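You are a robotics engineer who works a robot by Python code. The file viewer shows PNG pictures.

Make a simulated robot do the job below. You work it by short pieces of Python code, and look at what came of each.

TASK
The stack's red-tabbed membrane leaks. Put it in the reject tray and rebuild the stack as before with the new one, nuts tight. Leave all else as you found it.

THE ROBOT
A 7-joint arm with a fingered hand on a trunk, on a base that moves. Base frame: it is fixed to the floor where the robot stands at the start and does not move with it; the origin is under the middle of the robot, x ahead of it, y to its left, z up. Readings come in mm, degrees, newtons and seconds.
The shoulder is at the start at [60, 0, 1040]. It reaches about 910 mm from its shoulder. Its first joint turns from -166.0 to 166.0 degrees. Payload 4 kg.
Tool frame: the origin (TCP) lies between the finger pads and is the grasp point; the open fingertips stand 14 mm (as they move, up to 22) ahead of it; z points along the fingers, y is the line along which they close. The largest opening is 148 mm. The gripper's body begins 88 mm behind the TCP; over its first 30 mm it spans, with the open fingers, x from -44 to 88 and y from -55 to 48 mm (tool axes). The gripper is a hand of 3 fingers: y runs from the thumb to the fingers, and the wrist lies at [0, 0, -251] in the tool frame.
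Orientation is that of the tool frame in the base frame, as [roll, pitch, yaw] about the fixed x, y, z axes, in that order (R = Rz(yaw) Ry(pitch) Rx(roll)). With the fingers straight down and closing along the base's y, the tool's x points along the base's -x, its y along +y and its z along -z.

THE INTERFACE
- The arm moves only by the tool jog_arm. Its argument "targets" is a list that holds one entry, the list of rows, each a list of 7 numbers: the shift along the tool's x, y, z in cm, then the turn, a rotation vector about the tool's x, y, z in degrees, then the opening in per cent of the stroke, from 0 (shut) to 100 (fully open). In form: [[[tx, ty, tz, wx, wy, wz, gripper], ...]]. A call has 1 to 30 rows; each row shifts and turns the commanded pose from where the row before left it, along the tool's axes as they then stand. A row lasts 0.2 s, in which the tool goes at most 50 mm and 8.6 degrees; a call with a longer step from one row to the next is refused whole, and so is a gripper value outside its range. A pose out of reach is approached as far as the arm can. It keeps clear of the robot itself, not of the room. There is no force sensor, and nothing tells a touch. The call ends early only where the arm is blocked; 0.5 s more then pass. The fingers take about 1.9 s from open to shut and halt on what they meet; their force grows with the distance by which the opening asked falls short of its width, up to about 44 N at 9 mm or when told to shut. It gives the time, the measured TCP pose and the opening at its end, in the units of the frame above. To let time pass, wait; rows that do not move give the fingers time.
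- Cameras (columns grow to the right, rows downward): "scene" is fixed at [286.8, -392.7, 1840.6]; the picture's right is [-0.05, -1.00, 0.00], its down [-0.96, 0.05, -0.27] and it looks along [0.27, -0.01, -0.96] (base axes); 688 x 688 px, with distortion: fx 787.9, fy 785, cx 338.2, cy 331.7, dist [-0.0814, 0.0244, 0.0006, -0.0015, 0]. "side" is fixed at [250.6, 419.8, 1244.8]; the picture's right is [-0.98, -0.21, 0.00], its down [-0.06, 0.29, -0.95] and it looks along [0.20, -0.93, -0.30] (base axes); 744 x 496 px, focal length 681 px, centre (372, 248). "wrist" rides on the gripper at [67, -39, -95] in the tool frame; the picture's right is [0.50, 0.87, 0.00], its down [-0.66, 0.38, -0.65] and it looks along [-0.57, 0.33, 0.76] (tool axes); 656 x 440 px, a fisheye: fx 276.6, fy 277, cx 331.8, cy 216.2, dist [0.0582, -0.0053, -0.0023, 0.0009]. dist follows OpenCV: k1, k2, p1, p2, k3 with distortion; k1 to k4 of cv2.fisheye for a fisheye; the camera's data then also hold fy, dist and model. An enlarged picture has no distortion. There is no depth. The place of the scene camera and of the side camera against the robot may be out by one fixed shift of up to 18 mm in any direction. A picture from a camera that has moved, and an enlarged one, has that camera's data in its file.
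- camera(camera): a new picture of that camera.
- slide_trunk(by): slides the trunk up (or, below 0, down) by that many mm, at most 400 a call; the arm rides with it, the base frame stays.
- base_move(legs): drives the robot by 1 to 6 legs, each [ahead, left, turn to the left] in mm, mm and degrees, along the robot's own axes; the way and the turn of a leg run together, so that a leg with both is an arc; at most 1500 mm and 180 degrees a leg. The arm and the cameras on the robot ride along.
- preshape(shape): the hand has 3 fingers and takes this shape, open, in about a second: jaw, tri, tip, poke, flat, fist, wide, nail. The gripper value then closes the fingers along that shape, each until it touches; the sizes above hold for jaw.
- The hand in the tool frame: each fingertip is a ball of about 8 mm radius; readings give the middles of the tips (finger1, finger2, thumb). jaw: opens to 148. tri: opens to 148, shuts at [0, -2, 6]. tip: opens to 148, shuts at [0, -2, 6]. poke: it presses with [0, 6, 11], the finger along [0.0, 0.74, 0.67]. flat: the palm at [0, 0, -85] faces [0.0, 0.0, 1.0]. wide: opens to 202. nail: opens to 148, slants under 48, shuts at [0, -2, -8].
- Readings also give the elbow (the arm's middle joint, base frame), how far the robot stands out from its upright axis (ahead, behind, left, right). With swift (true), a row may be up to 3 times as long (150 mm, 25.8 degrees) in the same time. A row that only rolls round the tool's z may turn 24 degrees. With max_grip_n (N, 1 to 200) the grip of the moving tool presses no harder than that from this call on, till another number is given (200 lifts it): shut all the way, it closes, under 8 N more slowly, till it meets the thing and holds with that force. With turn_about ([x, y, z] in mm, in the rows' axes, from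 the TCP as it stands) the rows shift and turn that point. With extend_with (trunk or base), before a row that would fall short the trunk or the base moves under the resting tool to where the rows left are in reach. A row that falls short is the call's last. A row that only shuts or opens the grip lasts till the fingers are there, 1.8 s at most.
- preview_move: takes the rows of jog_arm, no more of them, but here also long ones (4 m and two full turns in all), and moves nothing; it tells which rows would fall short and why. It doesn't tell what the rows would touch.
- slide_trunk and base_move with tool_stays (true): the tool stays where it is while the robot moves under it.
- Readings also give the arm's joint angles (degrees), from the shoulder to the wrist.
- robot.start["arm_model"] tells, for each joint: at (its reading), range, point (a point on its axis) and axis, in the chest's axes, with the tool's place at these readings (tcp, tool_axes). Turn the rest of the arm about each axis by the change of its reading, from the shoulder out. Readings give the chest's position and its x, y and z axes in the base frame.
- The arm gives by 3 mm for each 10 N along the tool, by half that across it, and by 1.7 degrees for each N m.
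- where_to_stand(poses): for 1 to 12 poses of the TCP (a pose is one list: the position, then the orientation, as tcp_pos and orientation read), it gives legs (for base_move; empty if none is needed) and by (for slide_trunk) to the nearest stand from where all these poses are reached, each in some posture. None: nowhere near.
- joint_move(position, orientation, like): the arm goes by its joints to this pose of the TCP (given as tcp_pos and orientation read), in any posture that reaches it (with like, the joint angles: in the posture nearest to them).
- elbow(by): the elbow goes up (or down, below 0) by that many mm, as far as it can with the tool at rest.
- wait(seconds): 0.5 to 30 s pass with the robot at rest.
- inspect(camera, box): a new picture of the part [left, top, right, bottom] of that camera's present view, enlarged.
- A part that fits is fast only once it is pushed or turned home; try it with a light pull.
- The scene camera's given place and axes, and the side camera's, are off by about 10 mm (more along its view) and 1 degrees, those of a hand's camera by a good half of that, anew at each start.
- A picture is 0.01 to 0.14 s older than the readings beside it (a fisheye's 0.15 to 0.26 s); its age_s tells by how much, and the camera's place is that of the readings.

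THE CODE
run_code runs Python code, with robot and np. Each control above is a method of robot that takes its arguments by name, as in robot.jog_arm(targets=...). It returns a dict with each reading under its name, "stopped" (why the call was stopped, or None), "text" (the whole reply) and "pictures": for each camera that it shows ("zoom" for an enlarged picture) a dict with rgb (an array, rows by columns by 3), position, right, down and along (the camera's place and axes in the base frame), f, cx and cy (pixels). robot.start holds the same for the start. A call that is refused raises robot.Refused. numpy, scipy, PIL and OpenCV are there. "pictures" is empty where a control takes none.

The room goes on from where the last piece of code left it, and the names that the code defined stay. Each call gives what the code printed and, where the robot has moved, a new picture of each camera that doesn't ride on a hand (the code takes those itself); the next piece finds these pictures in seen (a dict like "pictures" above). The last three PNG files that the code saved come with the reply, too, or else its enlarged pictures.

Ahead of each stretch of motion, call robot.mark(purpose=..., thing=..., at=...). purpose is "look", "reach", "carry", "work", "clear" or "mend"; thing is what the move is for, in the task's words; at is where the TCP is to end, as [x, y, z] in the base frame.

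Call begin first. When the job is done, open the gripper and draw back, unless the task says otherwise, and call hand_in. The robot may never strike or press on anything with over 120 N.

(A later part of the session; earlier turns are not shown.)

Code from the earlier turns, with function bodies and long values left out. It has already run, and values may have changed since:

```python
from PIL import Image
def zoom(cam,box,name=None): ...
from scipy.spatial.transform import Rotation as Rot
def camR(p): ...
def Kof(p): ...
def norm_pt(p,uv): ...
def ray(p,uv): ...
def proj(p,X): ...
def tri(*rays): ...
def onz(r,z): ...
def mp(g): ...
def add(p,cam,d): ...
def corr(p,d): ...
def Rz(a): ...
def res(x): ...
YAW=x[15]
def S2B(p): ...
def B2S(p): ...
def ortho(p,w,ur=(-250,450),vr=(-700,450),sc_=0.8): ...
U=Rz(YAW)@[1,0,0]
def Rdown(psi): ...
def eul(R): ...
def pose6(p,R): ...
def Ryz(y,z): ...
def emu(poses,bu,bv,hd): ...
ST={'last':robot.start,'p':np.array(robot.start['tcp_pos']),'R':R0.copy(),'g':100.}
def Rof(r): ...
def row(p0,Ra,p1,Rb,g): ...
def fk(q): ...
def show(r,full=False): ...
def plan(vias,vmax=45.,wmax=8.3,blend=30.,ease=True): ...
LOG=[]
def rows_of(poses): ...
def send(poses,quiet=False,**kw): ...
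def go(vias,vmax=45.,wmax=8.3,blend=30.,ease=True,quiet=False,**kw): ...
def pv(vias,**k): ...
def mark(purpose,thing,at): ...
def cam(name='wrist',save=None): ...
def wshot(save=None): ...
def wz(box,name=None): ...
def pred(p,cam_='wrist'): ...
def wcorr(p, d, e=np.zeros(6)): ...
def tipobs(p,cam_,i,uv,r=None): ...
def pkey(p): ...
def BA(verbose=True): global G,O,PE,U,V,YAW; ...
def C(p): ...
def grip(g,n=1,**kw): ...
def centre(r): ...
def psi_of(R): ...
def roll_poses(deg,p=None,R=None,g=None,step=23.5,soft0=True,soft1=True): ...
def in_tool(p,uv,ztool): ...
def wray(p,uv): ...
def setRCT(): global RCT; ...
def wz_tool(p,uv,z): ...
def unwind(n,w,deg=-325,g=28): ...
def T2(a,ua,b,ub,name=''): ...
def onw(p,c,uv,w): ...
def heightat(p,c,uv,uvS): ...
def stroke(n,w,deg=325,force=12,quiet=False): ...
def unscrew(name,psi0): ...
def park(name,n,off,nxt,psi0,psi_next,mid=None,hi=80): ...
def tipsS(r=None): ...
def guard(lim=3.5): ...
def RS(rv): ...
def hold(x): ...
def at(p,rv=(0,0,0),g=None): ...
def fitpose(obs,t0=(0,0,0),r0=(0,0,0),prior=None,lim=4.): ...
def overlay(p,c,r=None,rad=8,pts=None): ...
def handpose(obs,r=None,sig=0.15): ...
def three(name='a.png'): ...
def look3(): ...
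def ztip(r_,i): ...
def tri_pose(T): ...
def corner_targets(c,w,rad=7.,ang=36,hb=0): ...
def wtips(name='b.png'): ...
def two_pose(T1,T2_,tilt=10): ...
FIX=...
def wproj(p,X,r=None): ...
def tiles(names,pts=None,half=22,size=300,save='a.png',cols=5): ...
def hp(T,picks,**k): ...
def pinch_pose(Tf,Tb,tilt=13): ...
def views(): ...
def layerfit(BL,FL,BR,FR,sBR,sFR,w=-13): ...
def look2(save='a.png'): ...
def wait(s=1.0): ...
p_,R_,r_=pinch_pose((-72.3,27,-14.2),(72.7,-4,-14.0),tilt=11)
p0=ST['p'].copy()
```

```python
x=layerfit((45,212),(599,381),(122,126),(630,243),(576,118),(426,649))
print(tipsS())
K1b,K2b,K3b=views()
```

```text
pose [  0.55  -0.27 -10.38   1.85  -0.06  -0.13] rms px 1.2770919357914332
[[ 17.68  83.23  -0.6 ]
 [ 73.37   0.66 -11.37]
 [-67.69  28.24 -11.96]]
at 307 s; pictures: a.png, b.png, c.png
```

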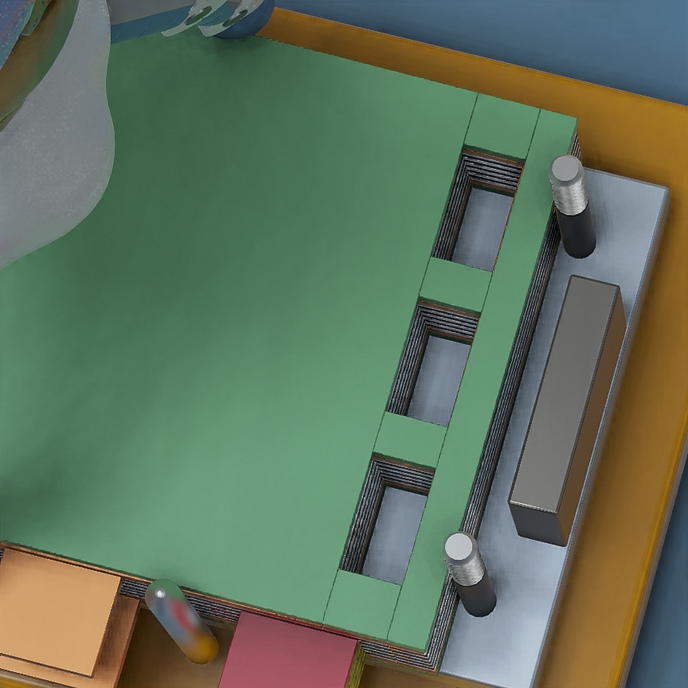

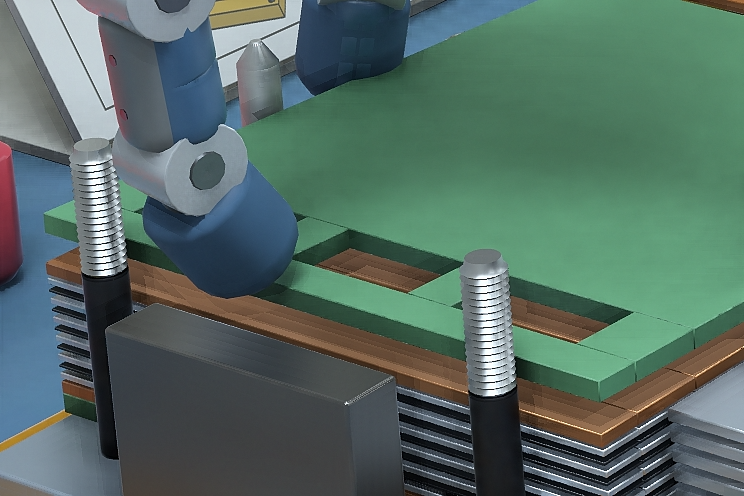

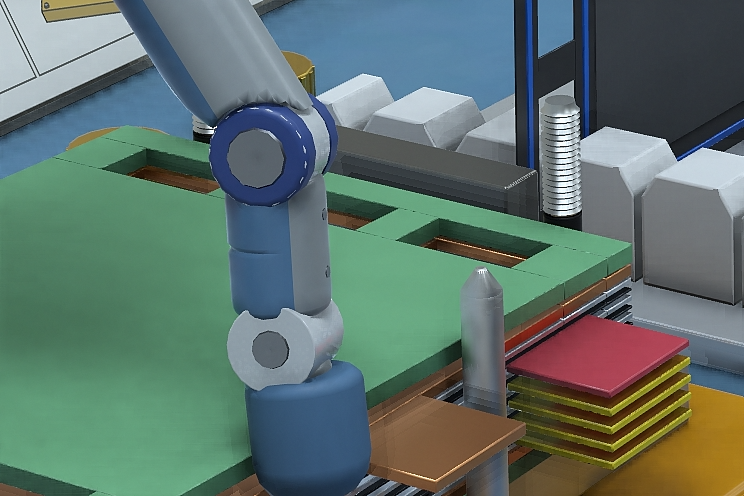

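```python
mark('carry','green insulator plate',ST['p']+[0,0,8])
go([(ST['p']+Rz(YAW)@np.array([-0.5,0.2,8]),None,None)],vmax=5)
print(tipsS())
K1b,K2b,K3b=views()
```

```text
t 308.6 tcp [580.5, -195.9, 949.3] S [ 7.29 51.57  8.1 ] ori [174.6, -9.3, 91.3] w 103.9 stopped None
   tips [[16.7, 10.6, 2.5], [-64.6, 39.5, 7.1], [0.0, -78.2, 5.4]] q [6.6, 16.3, 9.6, 109.2, 9.7, 52.5, -21.2]
   err S [-0.61 -0.19 -2.71] ang [-0.23  0.15  0.07]
[[ 12.24  70.85   9.32]
 [ 65.23   4.26  -5.65]
 [-66.73  29.06  -4.47]]
at 309 s; pictures: scene, side, a.png, b.png, c.png
```

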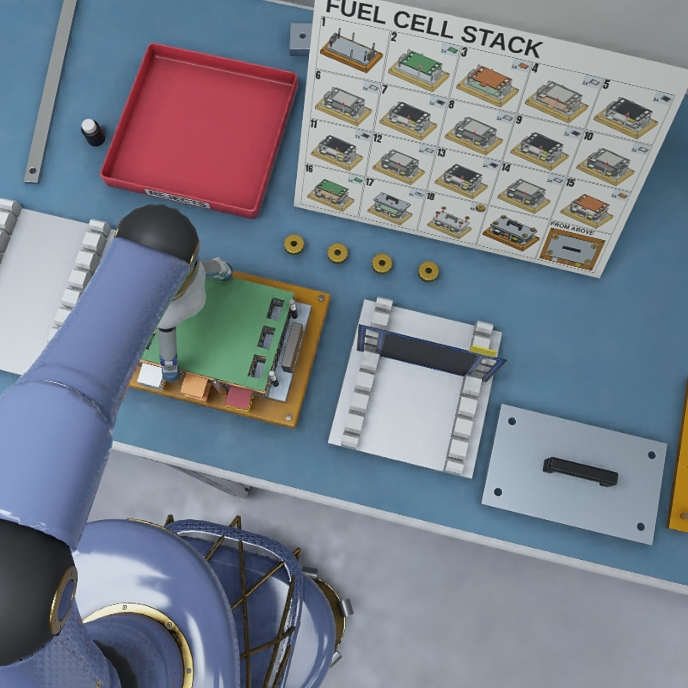

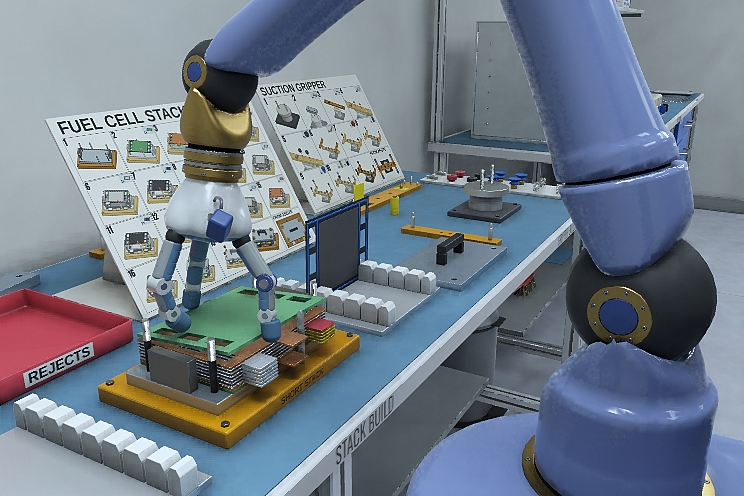

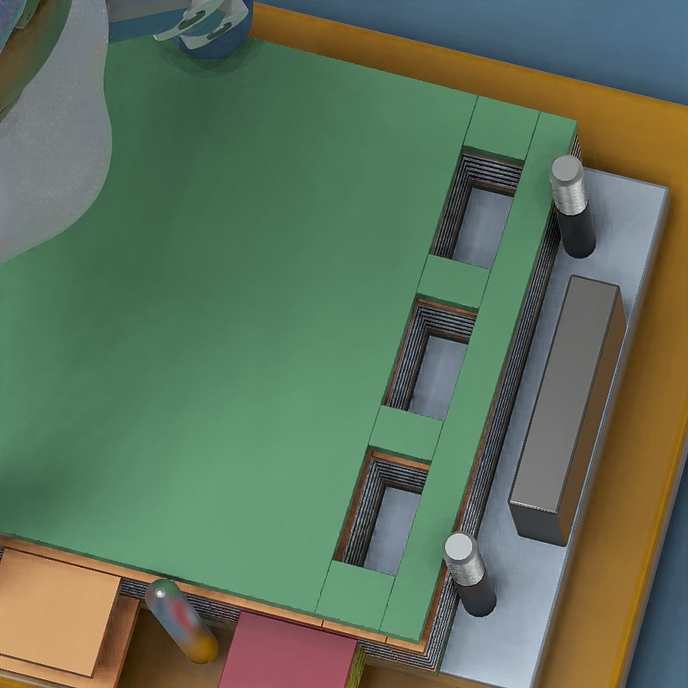

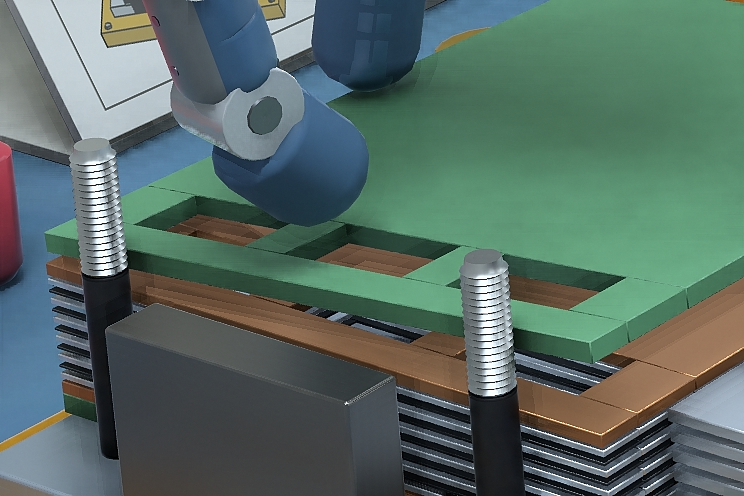

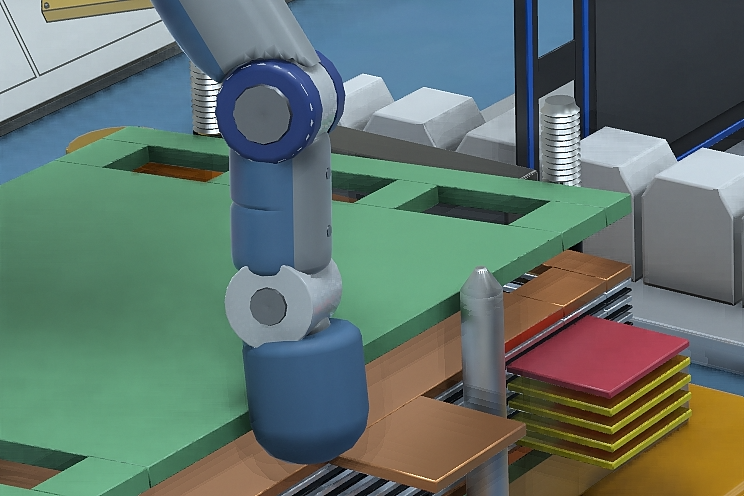

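```python
for k,(p,R,g,r) in list(enumerate(LOG))[-42:]:
    t=np.array(r['fingertips']); ts=tipsS(r)
    print(k,round(r.get('time',0),1) if 'time' in r else '', 'g',round(g,1),'r',np.round(np.hypot(t[:,0],t[:,1]),1),'z',t[:,2],'S',np.round(ts,1).tolist())
print([k for k in ST['last'].keys()])
```

```text
73  g 3 r [4.9 5.5 8.2] z [-0.3  0.5  2.5] S [[6.5, 3.6, 13.8], [6.2, -5.2, 13.0], [-4.6, -0.7, 11.0]]
74  g 3.0 r [4.9 5.5 8.2] z [-0.3  0.5  2.5] S [[6.1, 3.2, 20.4], [5.8, -5.7, 19.6], [-5.0, -1.1, 17.6]]
75  g 3.0 r [4.9 5.5 6.4] z [-0.3  0.5  1.5] S [[6.7, 4.0, 51.7], [6.4, -4.8, 50.9], [-2.6, 0.7, 50.3]]
76  g 3.0 r [4.9 5.5 6.4] z [-0.3  0.5  1.5] S [[-59.9, -461.0, -42.8], [-60.3, -469.8, -43.9], [-69.3, -464.3, -43.6]]
77  g 3.0 r [4.9 5.5 7.5] z [-0.3  0.5  0.6] S [[-61.4, -470.1, -60.3], [-61.7, -478.9, -61.0], [-71.8, -474.2, -60.3]]
78  g 35 r [34.5 34.3 33.4] z [6.2 6.5 6. ] S [[-42.0, -444.4, -56.0], [-41.7, -504.0, -55.9], [-92.3, -474.3, -51.5]]
79  g 35.0 r [33.2 34.3 33.4] z [6.3 6.5 6. ] S [[-42.8, 27.1, 39.6], [7.9, -1.5, 39.4], [-43.2, -30.6, 39.7]]
80  g 95.0 r [103.8 103.8 103.8] z [ -8.3  -8.2 -10.6] S [[-77.9, 90.0, 10.7], [78.2, 0.8, 10.6], [-77.8, -89.5, 12.4]]
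81  g 87.5 r [96. 96. 96.] z [-2.5 -2.6 -2.7] S [[-73.3, 83.6, 4.7], [70.4, 0.2, 4.8], [-73.7, -82.7, 4.4]]
82  g 94.0 r [103.6 102.8 103. ] z [-8.  -7.9 -9.3] S [[-74.4, 91.3, -6.7], [79.8, 1.1, -6.8], [-75.2, -87.4, -6.0]]
83  g 87.5 r [82.9 89.8 85.9] z [ 2.9 -1.2  1.1] S [[-68.8, 72.4, -13.8], [64.3, 1.6, -7.8], [-68.7, -72.5, -12.4]]
84  g 94 r [102.8 101.9 103.3] z [-6.6 -7.9 -9. ] S [[-76.7, 90.0, -7.6], [76.7, 0.3, -6.0], [-77.0, -88.3, -4.8]]
85  g 94 r [102.8 101.9 103.3] z [-6.6 -7.9 -9. ] S [[-74.1, 89.1, -9.0], [79.3, -0.7, -7.4], [-74.4, -89.3, -5.9]]
86  g 86 r [93.3 95.9 94.5] z [-2.9 -3.  -2.3] S [[-69.6, 80.8, -12.1], [73.3, 0.4, -11.7], [-69.3, -82.0, -12.3]]
87  g 86.0 r [90.3 92.  91.1] z [ 0.2 -0.6 -1.2] S [[-69.0, 78.3, -8.1], [68.4, 0.1, -7.0], [-69.3, -78.5, -6.3]]
88  g 100 r [108.8 109.4 108.6] z [-11.6 -11.7 -14.3] S [[-77.7, 94.8, 3.4], [85.8, 0.3, 3.1], [-77.6, -93.9, 6.8]]
89  g 100.0 r [108.8 109.4 108.6] z [-11.6 -11.7 -14.3] S [[-69.6, 94.3, -11.5], [93.4, -0.4, -0.5], [-69.9, -94.4, -10.2]]
90  g 77 r [102.3  92.8 103.1] z [-6.7 -0.8 -8. ] S [[-68.3, 88.4, -15.6], [76.0, -0.7, -12.2], [-68.8, -89.1, -15.7]]
91  g 77.0 r [99.4 87.4 98.4] z [-6.6  0.8 -4.9] S [[-66.7, 88.0, -9.6], [69.5, 0.4, -7.4], [-67.0, -83.9, -12.5]]
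92  g 77.0 r [99.4 87.5 98.4] z [-5.2  1.1 -4.9] S [[-67.8, 87.2, -11.7], [69.2, 0.4, -7.5], [-67.2, -84.4, -13.5]]
93  g 100 r [109.9 110.3 109.3] z [-12.1 -12.  -13.1] S [[-68.5, 95.5, -6.7], [96.2, -0.8, 4.2], [-68.5, -94.4, -7.1]]
94  g 100.0 r [109.9 110.3 108.9] z [-12.1 -12.  -13.9] S [[-67.6, 95.1, -11.2], [97.1, -1.2, -0.3], [-66.3, -95.1, -10.7]]
95  g 72 r [104.5  84.7 104.2] z [ -8.3   3.1 -10.4] S [[-63.8, 91.0, -12.7], [72.8, -0.4, -15.4], [-64.9, -90.0, -12.2]]
96  g 72.0 r [98.3 83.1 97.5] z [-4.7  4.9 -4.9] S [[-60.3, 84.6, -8.2], [72.5, -0.2, -9.8], [-59.7, -84.9, -8.9]]
97  g 72.0 r [94.  81.7 95.7] z [-2.6  5.4 -3.1] S [[-58.3, 80.4, -9.0], [71.0, -0.3, -10.5], [-59.2, -83.5, -8.7]]
98  g 100 r [110.8 111.  109. ] z [-12.2 -11.6 -13.7] S [[-69.1, 96.3, -7.6], [97.2, 0.1, 2.9], [-67.9, -94.0, -7.1]]
99  g 88 r [98.2 97.4 96.3] z [-3.5 -3.8 -3.8] S [[-78.2, 36.1, 2.0], [82.9, -16.4, 3.3], [-42.0, -126.0, 28.5]]
100  g 85.0 r [94.2 93.7 94. ] z [-1.5 -2.  -1.2] S [[-74.6, 33.5, -11.3], [80.3, -16.6, -9.9], [-39.6, -123.7, 13.8]]
101  g 70 r [84.2 86.3 81.1] z [4.5 3.5 5.4] S [[-69.7, 24.5, -15.0], [72.7, -20.3, -14.4], [-36.6, -112.5, 4.9]]
102  g 70 r [81.5 85.3 77. ] z [4.8 3.8 6.2] S [[-70.4, 23.1, -10.0], [70.4, -18.6, -9.6], [-35.7, -107.2, 8.6]]
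103  g 70 r [79.9 85.9 77. ] z [5.1 3.8 6.2] S [[-69.2, 23.2, -5.9], [71.8, -18.6, -4.8], [-35.4, -105.6, 13.0]]
104  g 70 r [81.  84.7 77. ] z [4.7 4.4 6.2] S [[-70.2, 24.7, -3.7], [70.9, -18.1, -4.2], [-35.1, -104.3, 15.0]]
105  g 70.0 r [81.  84.7 77. ] z [4.7 4.4 6.2] S [[-69.1, 24.3, -13.4], [72.0, -18.2, -13.8], [-33.9, -104.8, 4.3]]
106  g 88 r [97.4 97.9 97.7] z [-3.  -4.3 -3.4] S [[-77.7, 40.4, -9.7], [83.3, -10.2, -8.9], [-41.1, -122.6, 16.2]]
107  g 84 r [93.  92.6 93.4] z [-1.1 -1.5 -1.2] S [[24.8, 139.4, 33.2], [76.8, -10.4, 1.9], [-80.4, 21.7, 2.0]]
108  g 84.0 r [93.  92.6 93.4] z [-1.1 -1.5 -1.2] S [[26.5, 139.1, 22.8], [78.5, -10.6, -9.6], [-78.7, 21.6, -8.9]]
109  g 6 r [53.4 85.7 89.8] z [6.  2.7 0.9] S [[21.3, 102.5, 7.2], [74.1, -5.0, -12.7], [-74.8, 23.2, -10.7]]
110  g 84 r [92.2 94.1 92.9] z [ 0.5 -0.6  0. ] S [[29.0, 138.4, 22.0], [81.3, -10.5, -10.8], [-77.6, 23.5, -10.6]]
111  g 84.0 r [92.2 92.3 92.9] z [ 0.5 -1.2  0. ] S [[30.7, 140.6, 11.2], [80.5, -9.1, -12.6], [-76.7, 24.7, -14.1]]
112  g 6 r [59.7 85.4 89. ] z [6.  4.5 2.5] S [[23.9, 110.5, -0.2], [75.9, -3.1, -17.5], [-72.8, 26.0, -16.2]]
113  g 6 r [31.5 83.8 80.6] z [6.6 4.  4.5] S [[17.7, 83.2, -0.6], [73.4, 0.7, -11.4], [-67.7, 28.2, -12.0]]
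114  g 6.0 r [19.8 75.7 78.2] z [2.5 7.1 5.4] S [[12.2, 70.8, 9.3], [65.2, 4.3, -5.6], [-66.7, 29.1, -4.5]]
['stopped', 'text', 'clock', 'tcp_pos', 'orientation', 'gripper_width', 'shape', 'fingertips', 'joint angles', 'elbow', "joints allow a turn about the tool's z of", 'trunk travel left (down, up)', 'robot x, y, heading', 'stands out', 'chest position', 'chest axes', 'pictures']
at 309 s; pictures: none, as the robot has not moved
```

```python
def rot_about(P,rv,p=None,R=None):
    p=ST['p'] if p is None else p; R=ST['R'] if R is None else R
    Q=Rot.from_rotvec(Rz(YAW)@np.radians(rv)).as_matrix(); Pb=S2B(P)
    return Pb+Q@(p-Pb), Q@R
def f12(Tf,Tb,tilt=12.5,zt=4.7):
    Tf=np.array(Tf,float);Tb=np.array(Tb,float); x=Tb-Tf; L=np.linalg.norm(x); x/=L; r_=L/np.sqrt(3)
    y0=np.cross([0,0,-1.],x); y0/=np.linalg.norm(y0); z0=np.cross(x,y0); a=np.radians(tilt)
    y=y0*np.cos(a)+z0*np.sin(a); z=np.cross(x,y); R=np.c_[x,y,z]
    return (Tf+Tb)/2-0.5*r_*y-zt*z, Rz(YAW)@R, r_
pG,RG,rG=f12((-69.0,29,-16),(70.0,-7,-16))
print(pG,eul(RG),rG)
p1,R1=rot_about((65.2,4.3,-5.6),(0,-4,0))
mark('mend','green insulator plate',p1)
go([(p1,R1,None)],wmax=2.5)
grip(86)
print(tipsS())
up=np.array([0,0,1.])
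print(pv([(ST['p']+42*up,None,None),(C(pG)+42*up,RG,86),(C(pG)+12*up,RG,86)]))
```

```text
[10.39 49.19 -2.44] [-167.5, 0.0, -31.662547878790907] 82.89953759420696
t 309.5 tcp [577.5, -194.1, 946.7] S [ 3.9  52.41  5.5 ] ori [171.3, -8.4, 91.5] w 102.3 stopped None
   tips [[16.6, 9.6, 3.1], [-64.5, 41.2, 7.0], [0.0, -78.2, 5.4]] q [7.1, 14.2, 9.9, 113.0, 10.9, 47.5, -22.7]
   err S [-3.    0.65 -1.27] ang [-0.04  0.77 -0.24]
t 312.5 tcp [580.7, -196.0, 946.8] S [ 7.52 51.54  5.6 ] ori [170.7, -8.2, 92.0] w 174.6 stopped None
   tips [[81.4, 46.4, -2.6], [-83.4, 48.2, -3.1], [-0.8, -94.6, -2.3]] q [7.2, 14.1, 10.0, 113.1, 11.1, 46.9, -23.3]
   err S [ 0.62 -0.22 -1.17] ang [-0.04  0.15  0.17]
[[ 24.43 141.17  27.17]
 [ 79.55 -12.47   4.44]
 [-81.38  21.81  -7.4 ]]
every row is in reach
fingertips at the last pose, as now bent (base frame): [[630.0, -283.0, 943.0], [489.0, -197.0, 942.0], [633.0, -122.0, 973.0]]
at 313 s; pictures: scene, side
```

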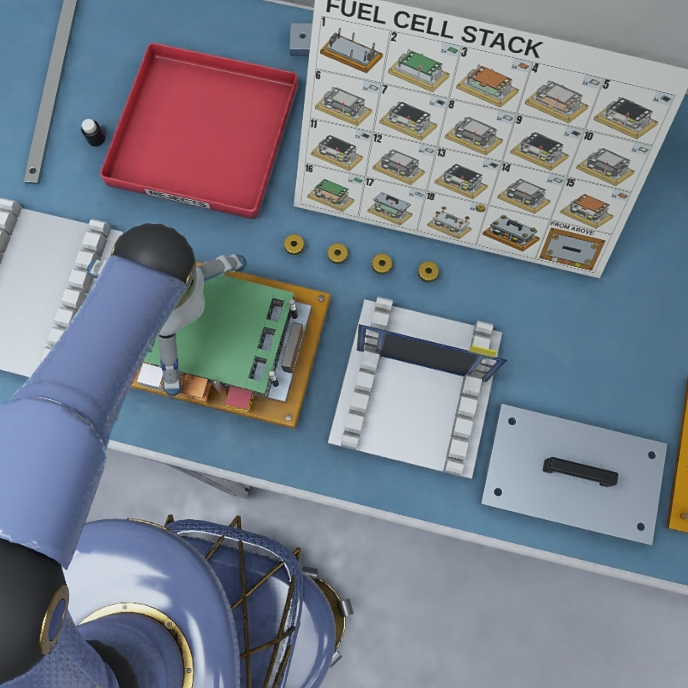

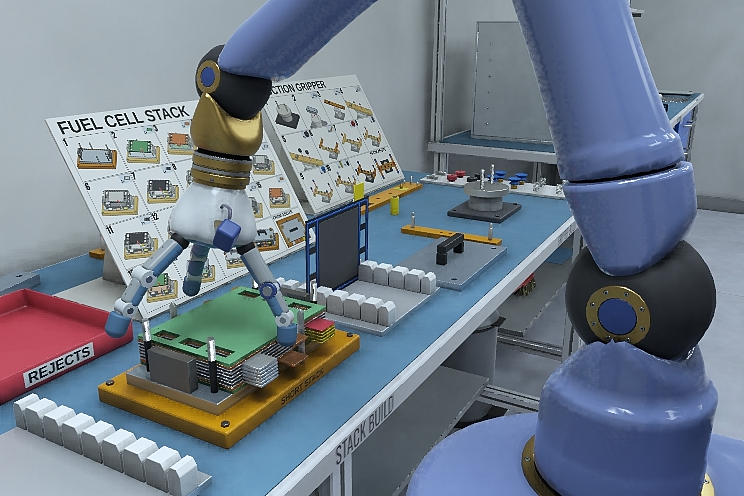

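```python
BIAS=np.array([0.,0.,-1.0])
mark('reach','green insulator and the plates under it',C(pG)+10*up)
go([(ST['p']+34*up,None,None),(C(pG)+43*up,RG,86),(C(pG)+10*up,RG,86)],blend=12)
print(tipsS())
K1b,K2b,K3b=views()
print(FIX)
```

```text
t 316.6 tcp [582.5, -197.9, 947.6] S [ 9.8  50.25  6.4 ] ori [-167.9, 0.1, -31.6] w 174.3 stopped None
   tips [[81.4, 46.4, -2.6], [-81.4, 47.4, -2.9], [-0.8, -94.6, -2.3]] q [-5.5, 16.3, -5.7, 109.5, 17.0, 52.4, 94.3]
   err S [-0.6   1.06 -2.16] ang [-0.36  0.2   0.06]
[[ 77.14 -14.53  -0.93]
 [-80.76  25.11  -0.56]
 [ 32.03 139.54  28.48]]
{'pinF': (np.float64(-69.52966520716126), np.float64(-26.80398658039467), np.float64(4.3054677894670075)), 'pinB': (np.float64(69.52966520716126), np.float64(26.80398658039467), np.float64(4.3054677894670075)), 'sFR': (-44.85, -89.3, 12.2), 'sBR': (44.85, -89.3, 12.2), 'sFL': (-44.85, 89.3, 12.2), 'sBL': (44.85, 89.3, 12.2), 'boltFR': (np.float64(-79.6353412647392), np.float64(-114.48461542768047), np.float64(-57.97978567478457)), 'boltFL': (np.float64(-79.6353412647392), np.float64(114.48461542768047), np.float64(-57.97978567478457)), 'boltBR': (np.float64(79.6353412647392), np.float64(-114.48461542768047), np.float64(-57.97978567478457))}
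at 317 s; pictures: scene, side, a.png, b.png, c.png
```

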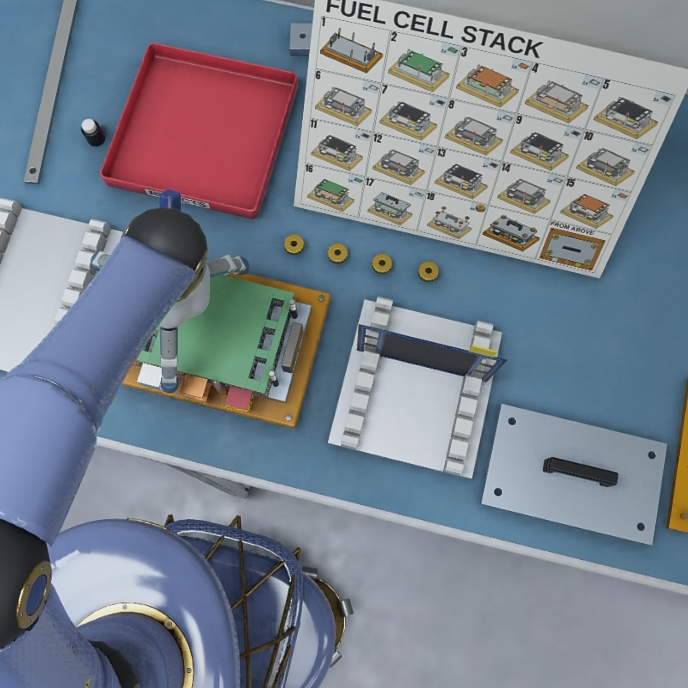

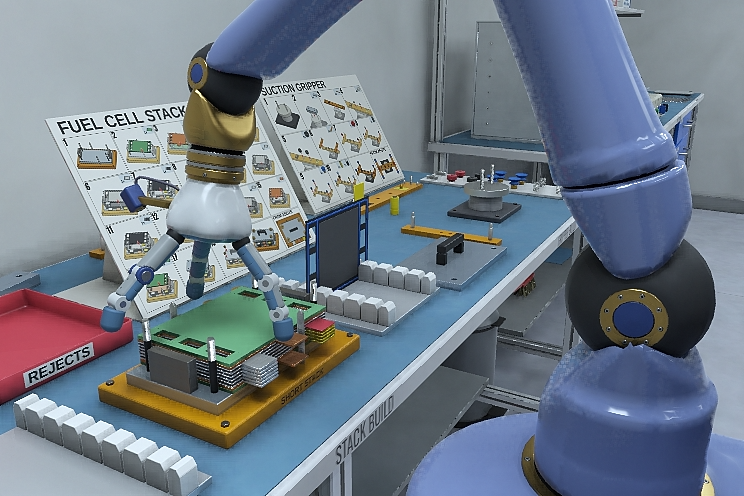

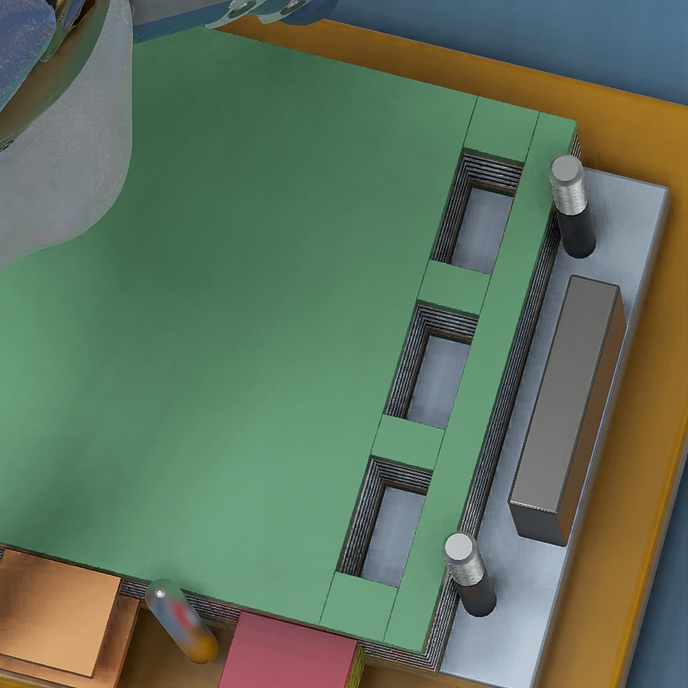

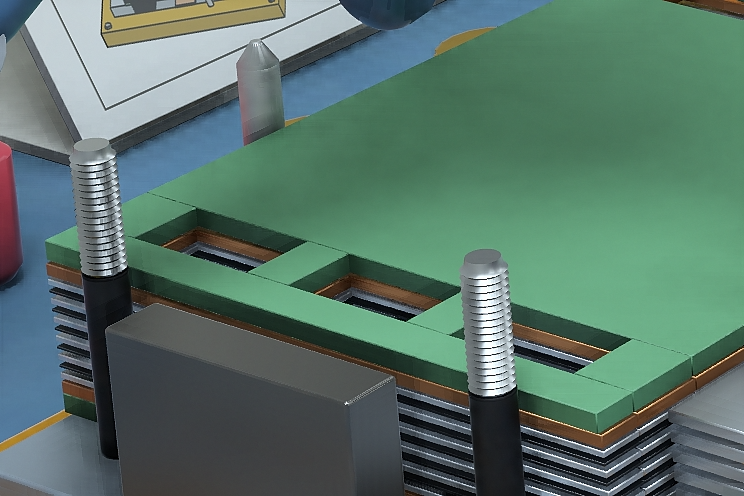

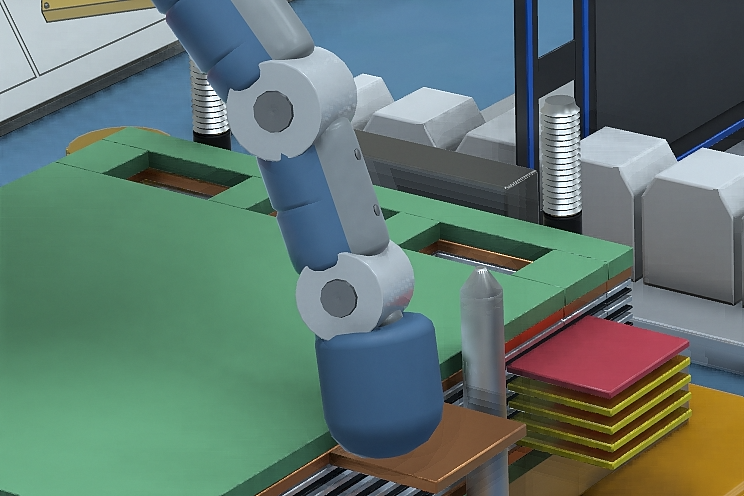

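```python
T=tiles(['pinF','pinB','sFR','sBR','sFL','sBL','boltFR','boltFL','boltBR'])
w_=cam('wrist'); Image.fromarray(w_['rgb']).resize((1312,880)).save('b.png')
```

```text
pinF [148. 144.]
pinB [445. 160.]
sFR [739. 143.]
sBR [1038.  144.]
sFL [1356.  149.]
sBL [156. 455.]
boltFR [447. 447.]
boltFL [754. 451.]
boltBR [1033.  458.]
at 317 s; pictures: a.png, b.png
```

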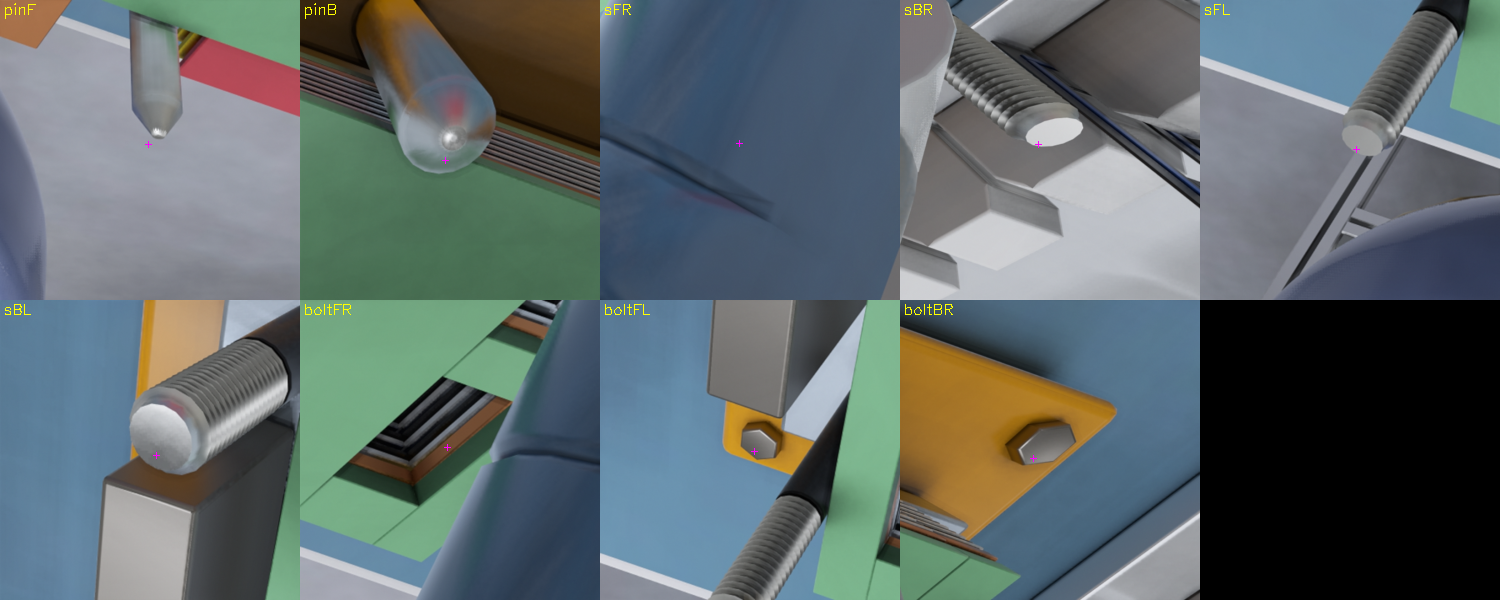

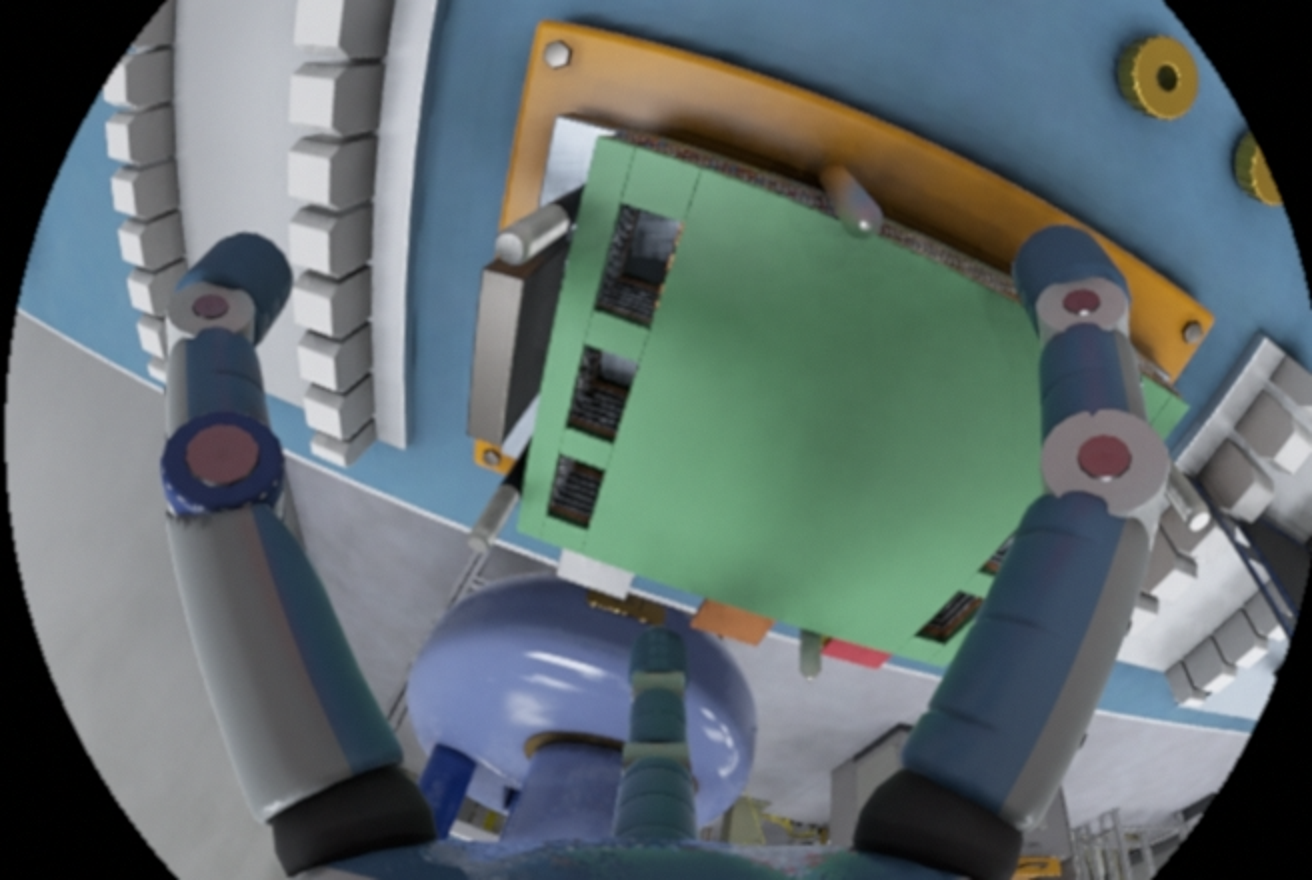

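```python
xh=hp(T,{'pinF':(159,134),'pinB':(452,139),'sBR':(1054,132),'sFL':(1362,141),'sBL':(161,437),'boltFL':(759,444),'boltBR':(1045,444)})
Rh=Rot.from_rotvec(np.radians(xh[3:])).as_matrix()@Rz(YAW).T@Rof(ST['last'])
print([xh[:3]+Rh@np.array(t) for t in ST['last']['fingertips']])
look2()
```

```text
hand S [ 8.12 50.46  6.94] rot [ 0.03  0.1  -0.3 ] minus cmd [-2.27  1.27 -1.62] res px [-2.1   1.56  2.2  -2.05 -1.63 -0.6   0.42 -0.84 -0.56  1.27 -0.01  0.74  0.21  1.53]
[array([ 75.12, -14.66,  -0.54]), array([-82.58,  25.79,   0.13]), array([ 30.85, 139.62,  29.03])]
at 317 s; pictures: a.png
```

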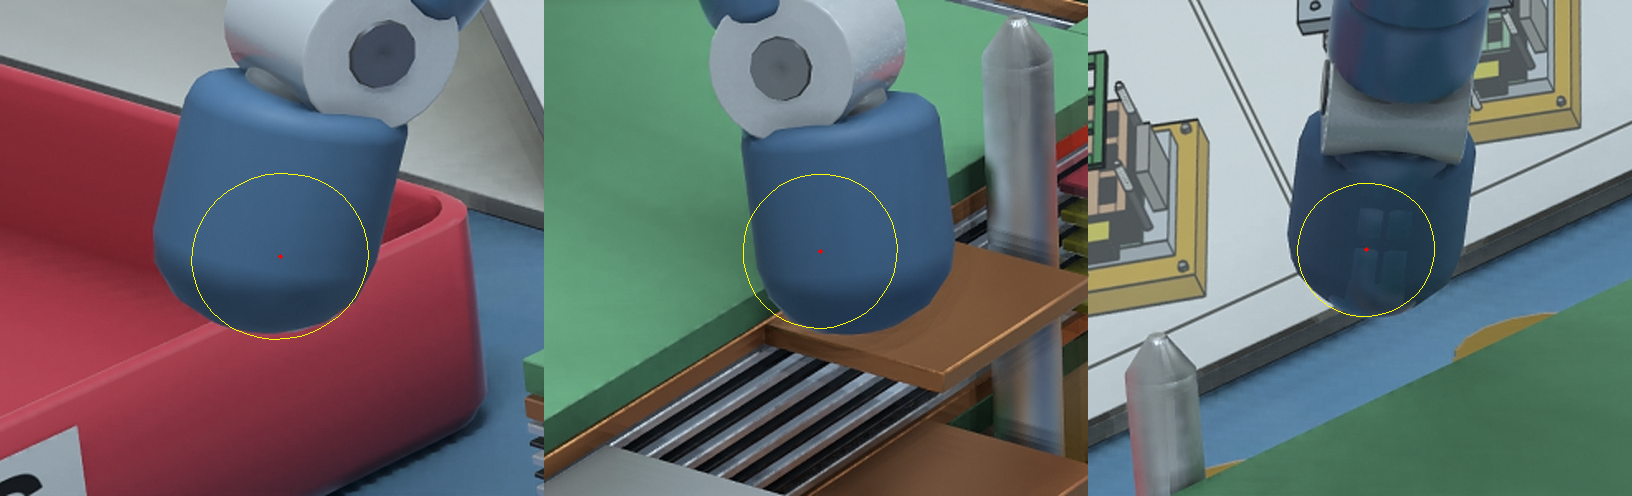

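```python
BIAS=np.array([-2.2,1.2,-1.6])
mark('reach','green insulator and the plates under it',C(pG))
go([(C(pG),RG,86)],vmax=12)
guard(5)
mark('work','green insulator and the plates under it',C(pG))
grip(20,max_grip_n=40)
wait(1.5)
K1b,K2b,K3b=views()
```

```text
t 317.3 tcp [583.4, -199.7, 938.5] S [11.19 48.8  -2.7 ] ori [-167.9, 0.1, -31.5] w 174.3 stopped None
   tips [[81.4, 46.4, -2.6], [-81.4, 47.4, -2.9], [-0.8, -94.6, -2.3]] q [-5.2, 17.4, -5.6, 109.8, 17.4, 51.1, 93.4]
   err S [-1.4   0.81 -1.86] ang [-0.36  0.2   0.16]
t 322.8 tcp [581.8, -204.4, 938.7] S [11.04 43.84 -2.5 ] ori [-168.2, -0.1, -31.2] w 89.8 stopped None
   tips [[66.0, 16.9, 8.2], [-72.6, 33.2, 6.2], [0.3, -21.8, 1.9]] q [-5.0, 17.4, -5.8, 109.8, 16.9, 51.3, 93.0]
   err S [-1.55 -4.15 -1.66] ang [-0.7   0.08  0.46]
t 324.4 tcp [581.9, -204.0, 938.7] S [11.02 44.25 -2.5 ] ori [-168.2, 0.0, -31.1] w 93.9 stopped None
   tips [[66.1, 16.3, 8.4], [-72.6, 33.2, 6.2], [0.4, -24.4, 2.6]] q [-5.0, 17.4, -5.8, 109.8, 16.9, 51.4, 93.0]
[[ 71.73  14.49 -14.06]
 [-66.97  31.45 -15.36]
 [ 17.3   67.85  -0.06]]
at 326 s; pictures: scene, side, a.png, b.png, c.png
```

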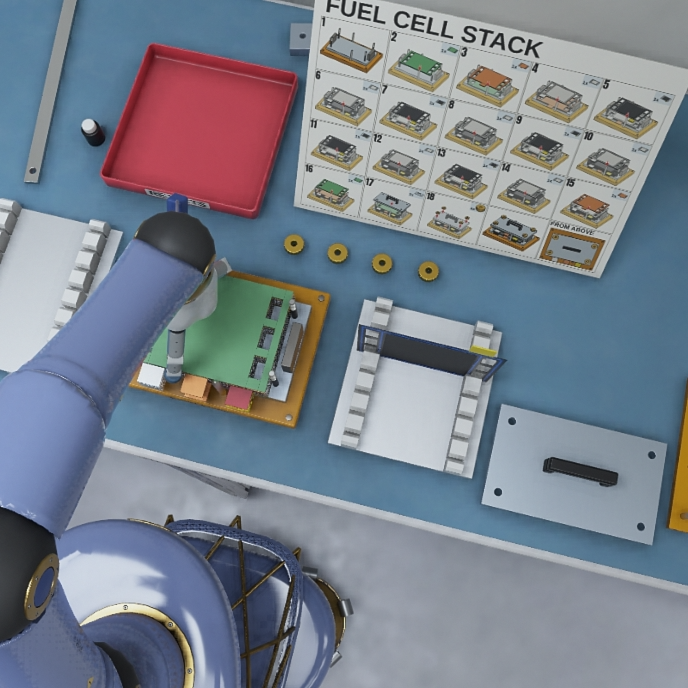

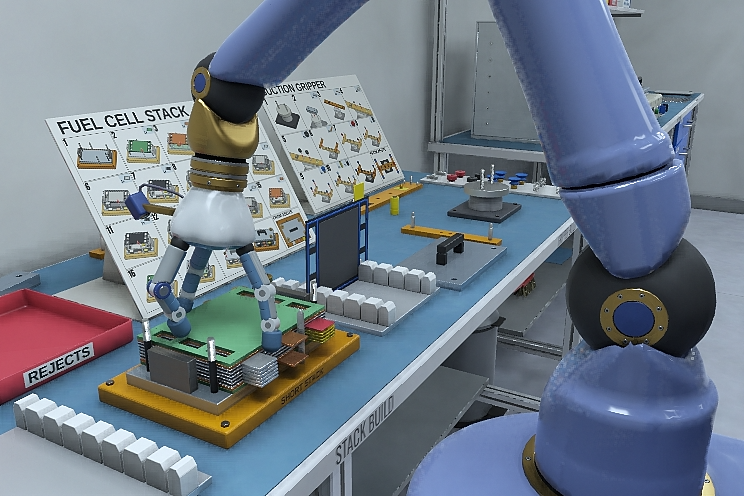

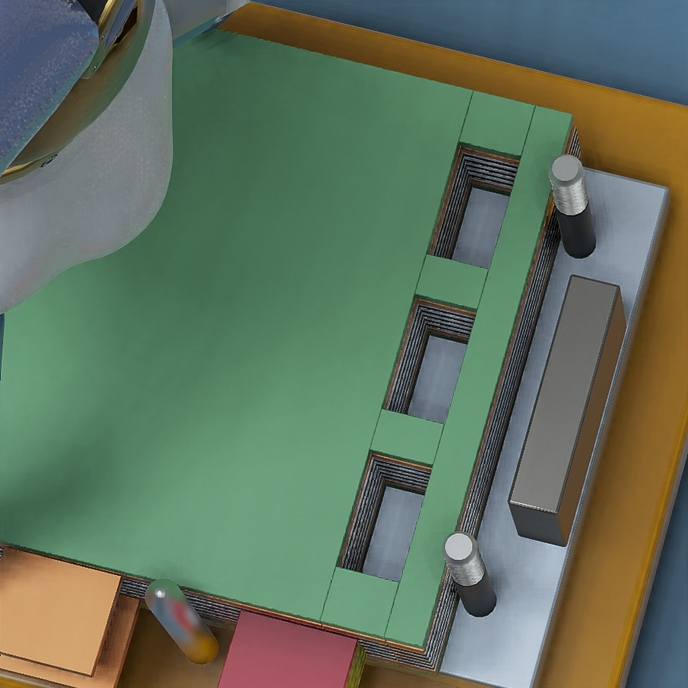

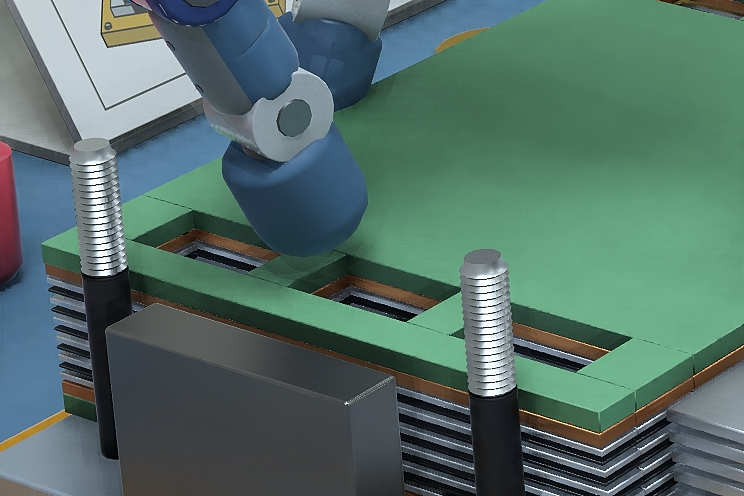

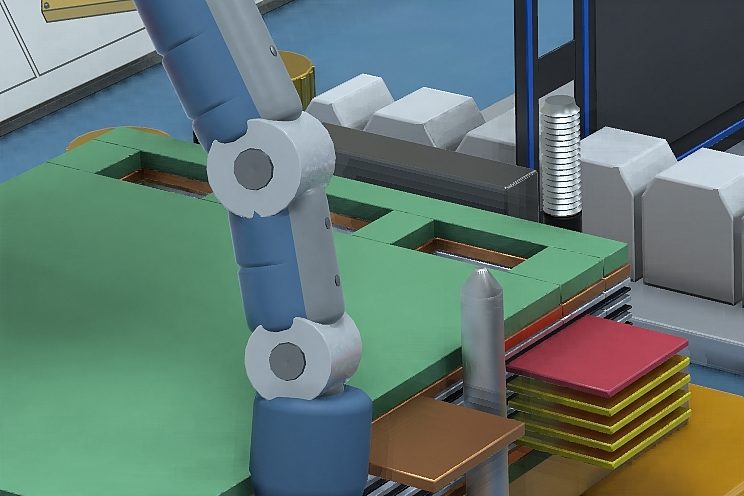

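```python
for k in (83,86,90,95,101,102,103,104,109,112,113,114,len(LOG)-1):
    t=np.array(LOG[k][3]['fingertips']); print(k,t.tolist(),np.round(np.degrees(np.arctan2(t[:,1],t[:,0])),1), Rz(YAW).T@(np.array(LOG[k][3]['tcp_pos'])-LOG[k][0]))
T=tiles(['pinF','pinB','sBR','sFL','sBL','boltFL','boltBR'],save='c.png')
w_=cam('wrist'); Image.fromarray(w_['rgb']).resize((1312,880)).save('b.png')
look2()
print(ST['last']['text'])
```

```text
83 [[73.1, 39.2, 2.9], [-77.6, 45.1, -1.2], [0.0, -85.9, 1.1]] [ 28.2 149.8 -90. ] [-2.36  0.5   2.9 ]
86 [[81.0, 46.3, -2.9], [-83.0, 48.1, -3.0], [-0.6, -94.5, -2.3]] [ 29.8 149.9 -90.4] [ 0.31 -0.52 -0.2 ]
90 [[88.8, 50.7, -6.7], [-80.6, 45.9, -0.8], [0.2, -103.1, -8.0]] [ 29.7 150.3 -89.9] [-1.9  -0.54 -1.45]
95 [[90.1, 52.9, -8.3], [-73.5, 42.0, 3.1], [0.2, -104.2, -10.4]] [ 30.4 150.3 -89.9] [-0.82 -0.28 -0.56]
101 [[73.6, 40.9, 4.5], [-75.7, 41.5, 3.5], [0.3, -81.1, 5.4]] [ 29.1 151.3 -89.8] [ 0.92  0.3  -0.1 ]
102 [[72.1, 38.0, 4.8], [-74.7, 41.1, 3.8], [-0.6, -77.0, 6.2]] [ 27.8 151.2 -90.4] [-0.28  0.63 -3.1 ]
103 [[70.9, 36.9, 5.1], [-76.1, 39.9, 3.8], [-0.6, -77.0, 6.2]] [ 27.5 152.3 -90.4] [ 0.08 -0.3  -1.7 ]
104 [[72.3, 36.6, 4.7], [-75.1, 39.1, 4.4], [-0.6, -77.0, 6.2]] [ 26.8 152.5 -90.4] [-1.08  0.96 -2.1 ]
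109 [[45.9, 27.2, 6.0], [-74.5, 42.3, 2.7], [-0.3, -89.8, 0.9]] [ 30.7 150.4 -90.2] [-0.76  0.29 -1.21]
112 [[51.9, 29.6, 6.0], [-73.5, 43.4, 4.5], [0.2, -89.0, 2.5]] [ 29.7 149.4 -89.9] [ 0.27  0.42 -2.21]
113 [[25.7, 18.2, 6.6], [-70.9, 44.6, 4.0], [-0.3, -80.6, 4.5]] [ 35.3 147.8 -90.2] [-0.01  0.87 -2.81]
114 [[16.7, 10.6, 2.5], [-64.6, 39.5, 7.1], [0.0, -78.2, 5.4]] [ 32.4 148.6 -90. ] [-0.61 -0.19 -2.71]
119 [[66.0, 16.9, 8.2], [-72.6, 33.2, 6.2], [0.3, -21.8, 1.9]] [ 14.4 155.4 -89.2] [-1.55 -4.15 -1.66]
pinF [146. 147.]
pinB [448. 157.]
sBR [734. 145.]
sFL [1059.  149.]
sBL [1356.  157.]
boltFL [158. 452.]
boltBR [436. 458.]
clock: 324.4
tcp_pos: [581.9, -204.0, 938.7]
orientation: [-168.2, 0.0, -31.1]
gripper_width: 93.9
shape: wide
fingertips: [[66.1, 16.3, 8.4], [-72.6, 33.2, 6.2], [0.4, -24.4, 2.6]]
joint angles: [-5.0, 17.4, -5.8, 109.8, 16.9, 51.4, 93.0]
elbow: [290.4, -158.9, 1348.8]
trunk travel left (down, up): [-475.0, 115.0]
robot x, y, heading: [104.6, -108.2, -17.0]
stands out: [585.0, 312.0, 315.0, 319.0]
chest position: [101.4, -108.4, 1039.4]
chest axes: [[0.9552, -0.2959, 0.0003], [0.2959, 0.9552, 0.0012], [-0.0006, -0.0011, 1.0]]
at 330 s; pictures: c.png, b.png, a.png
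```

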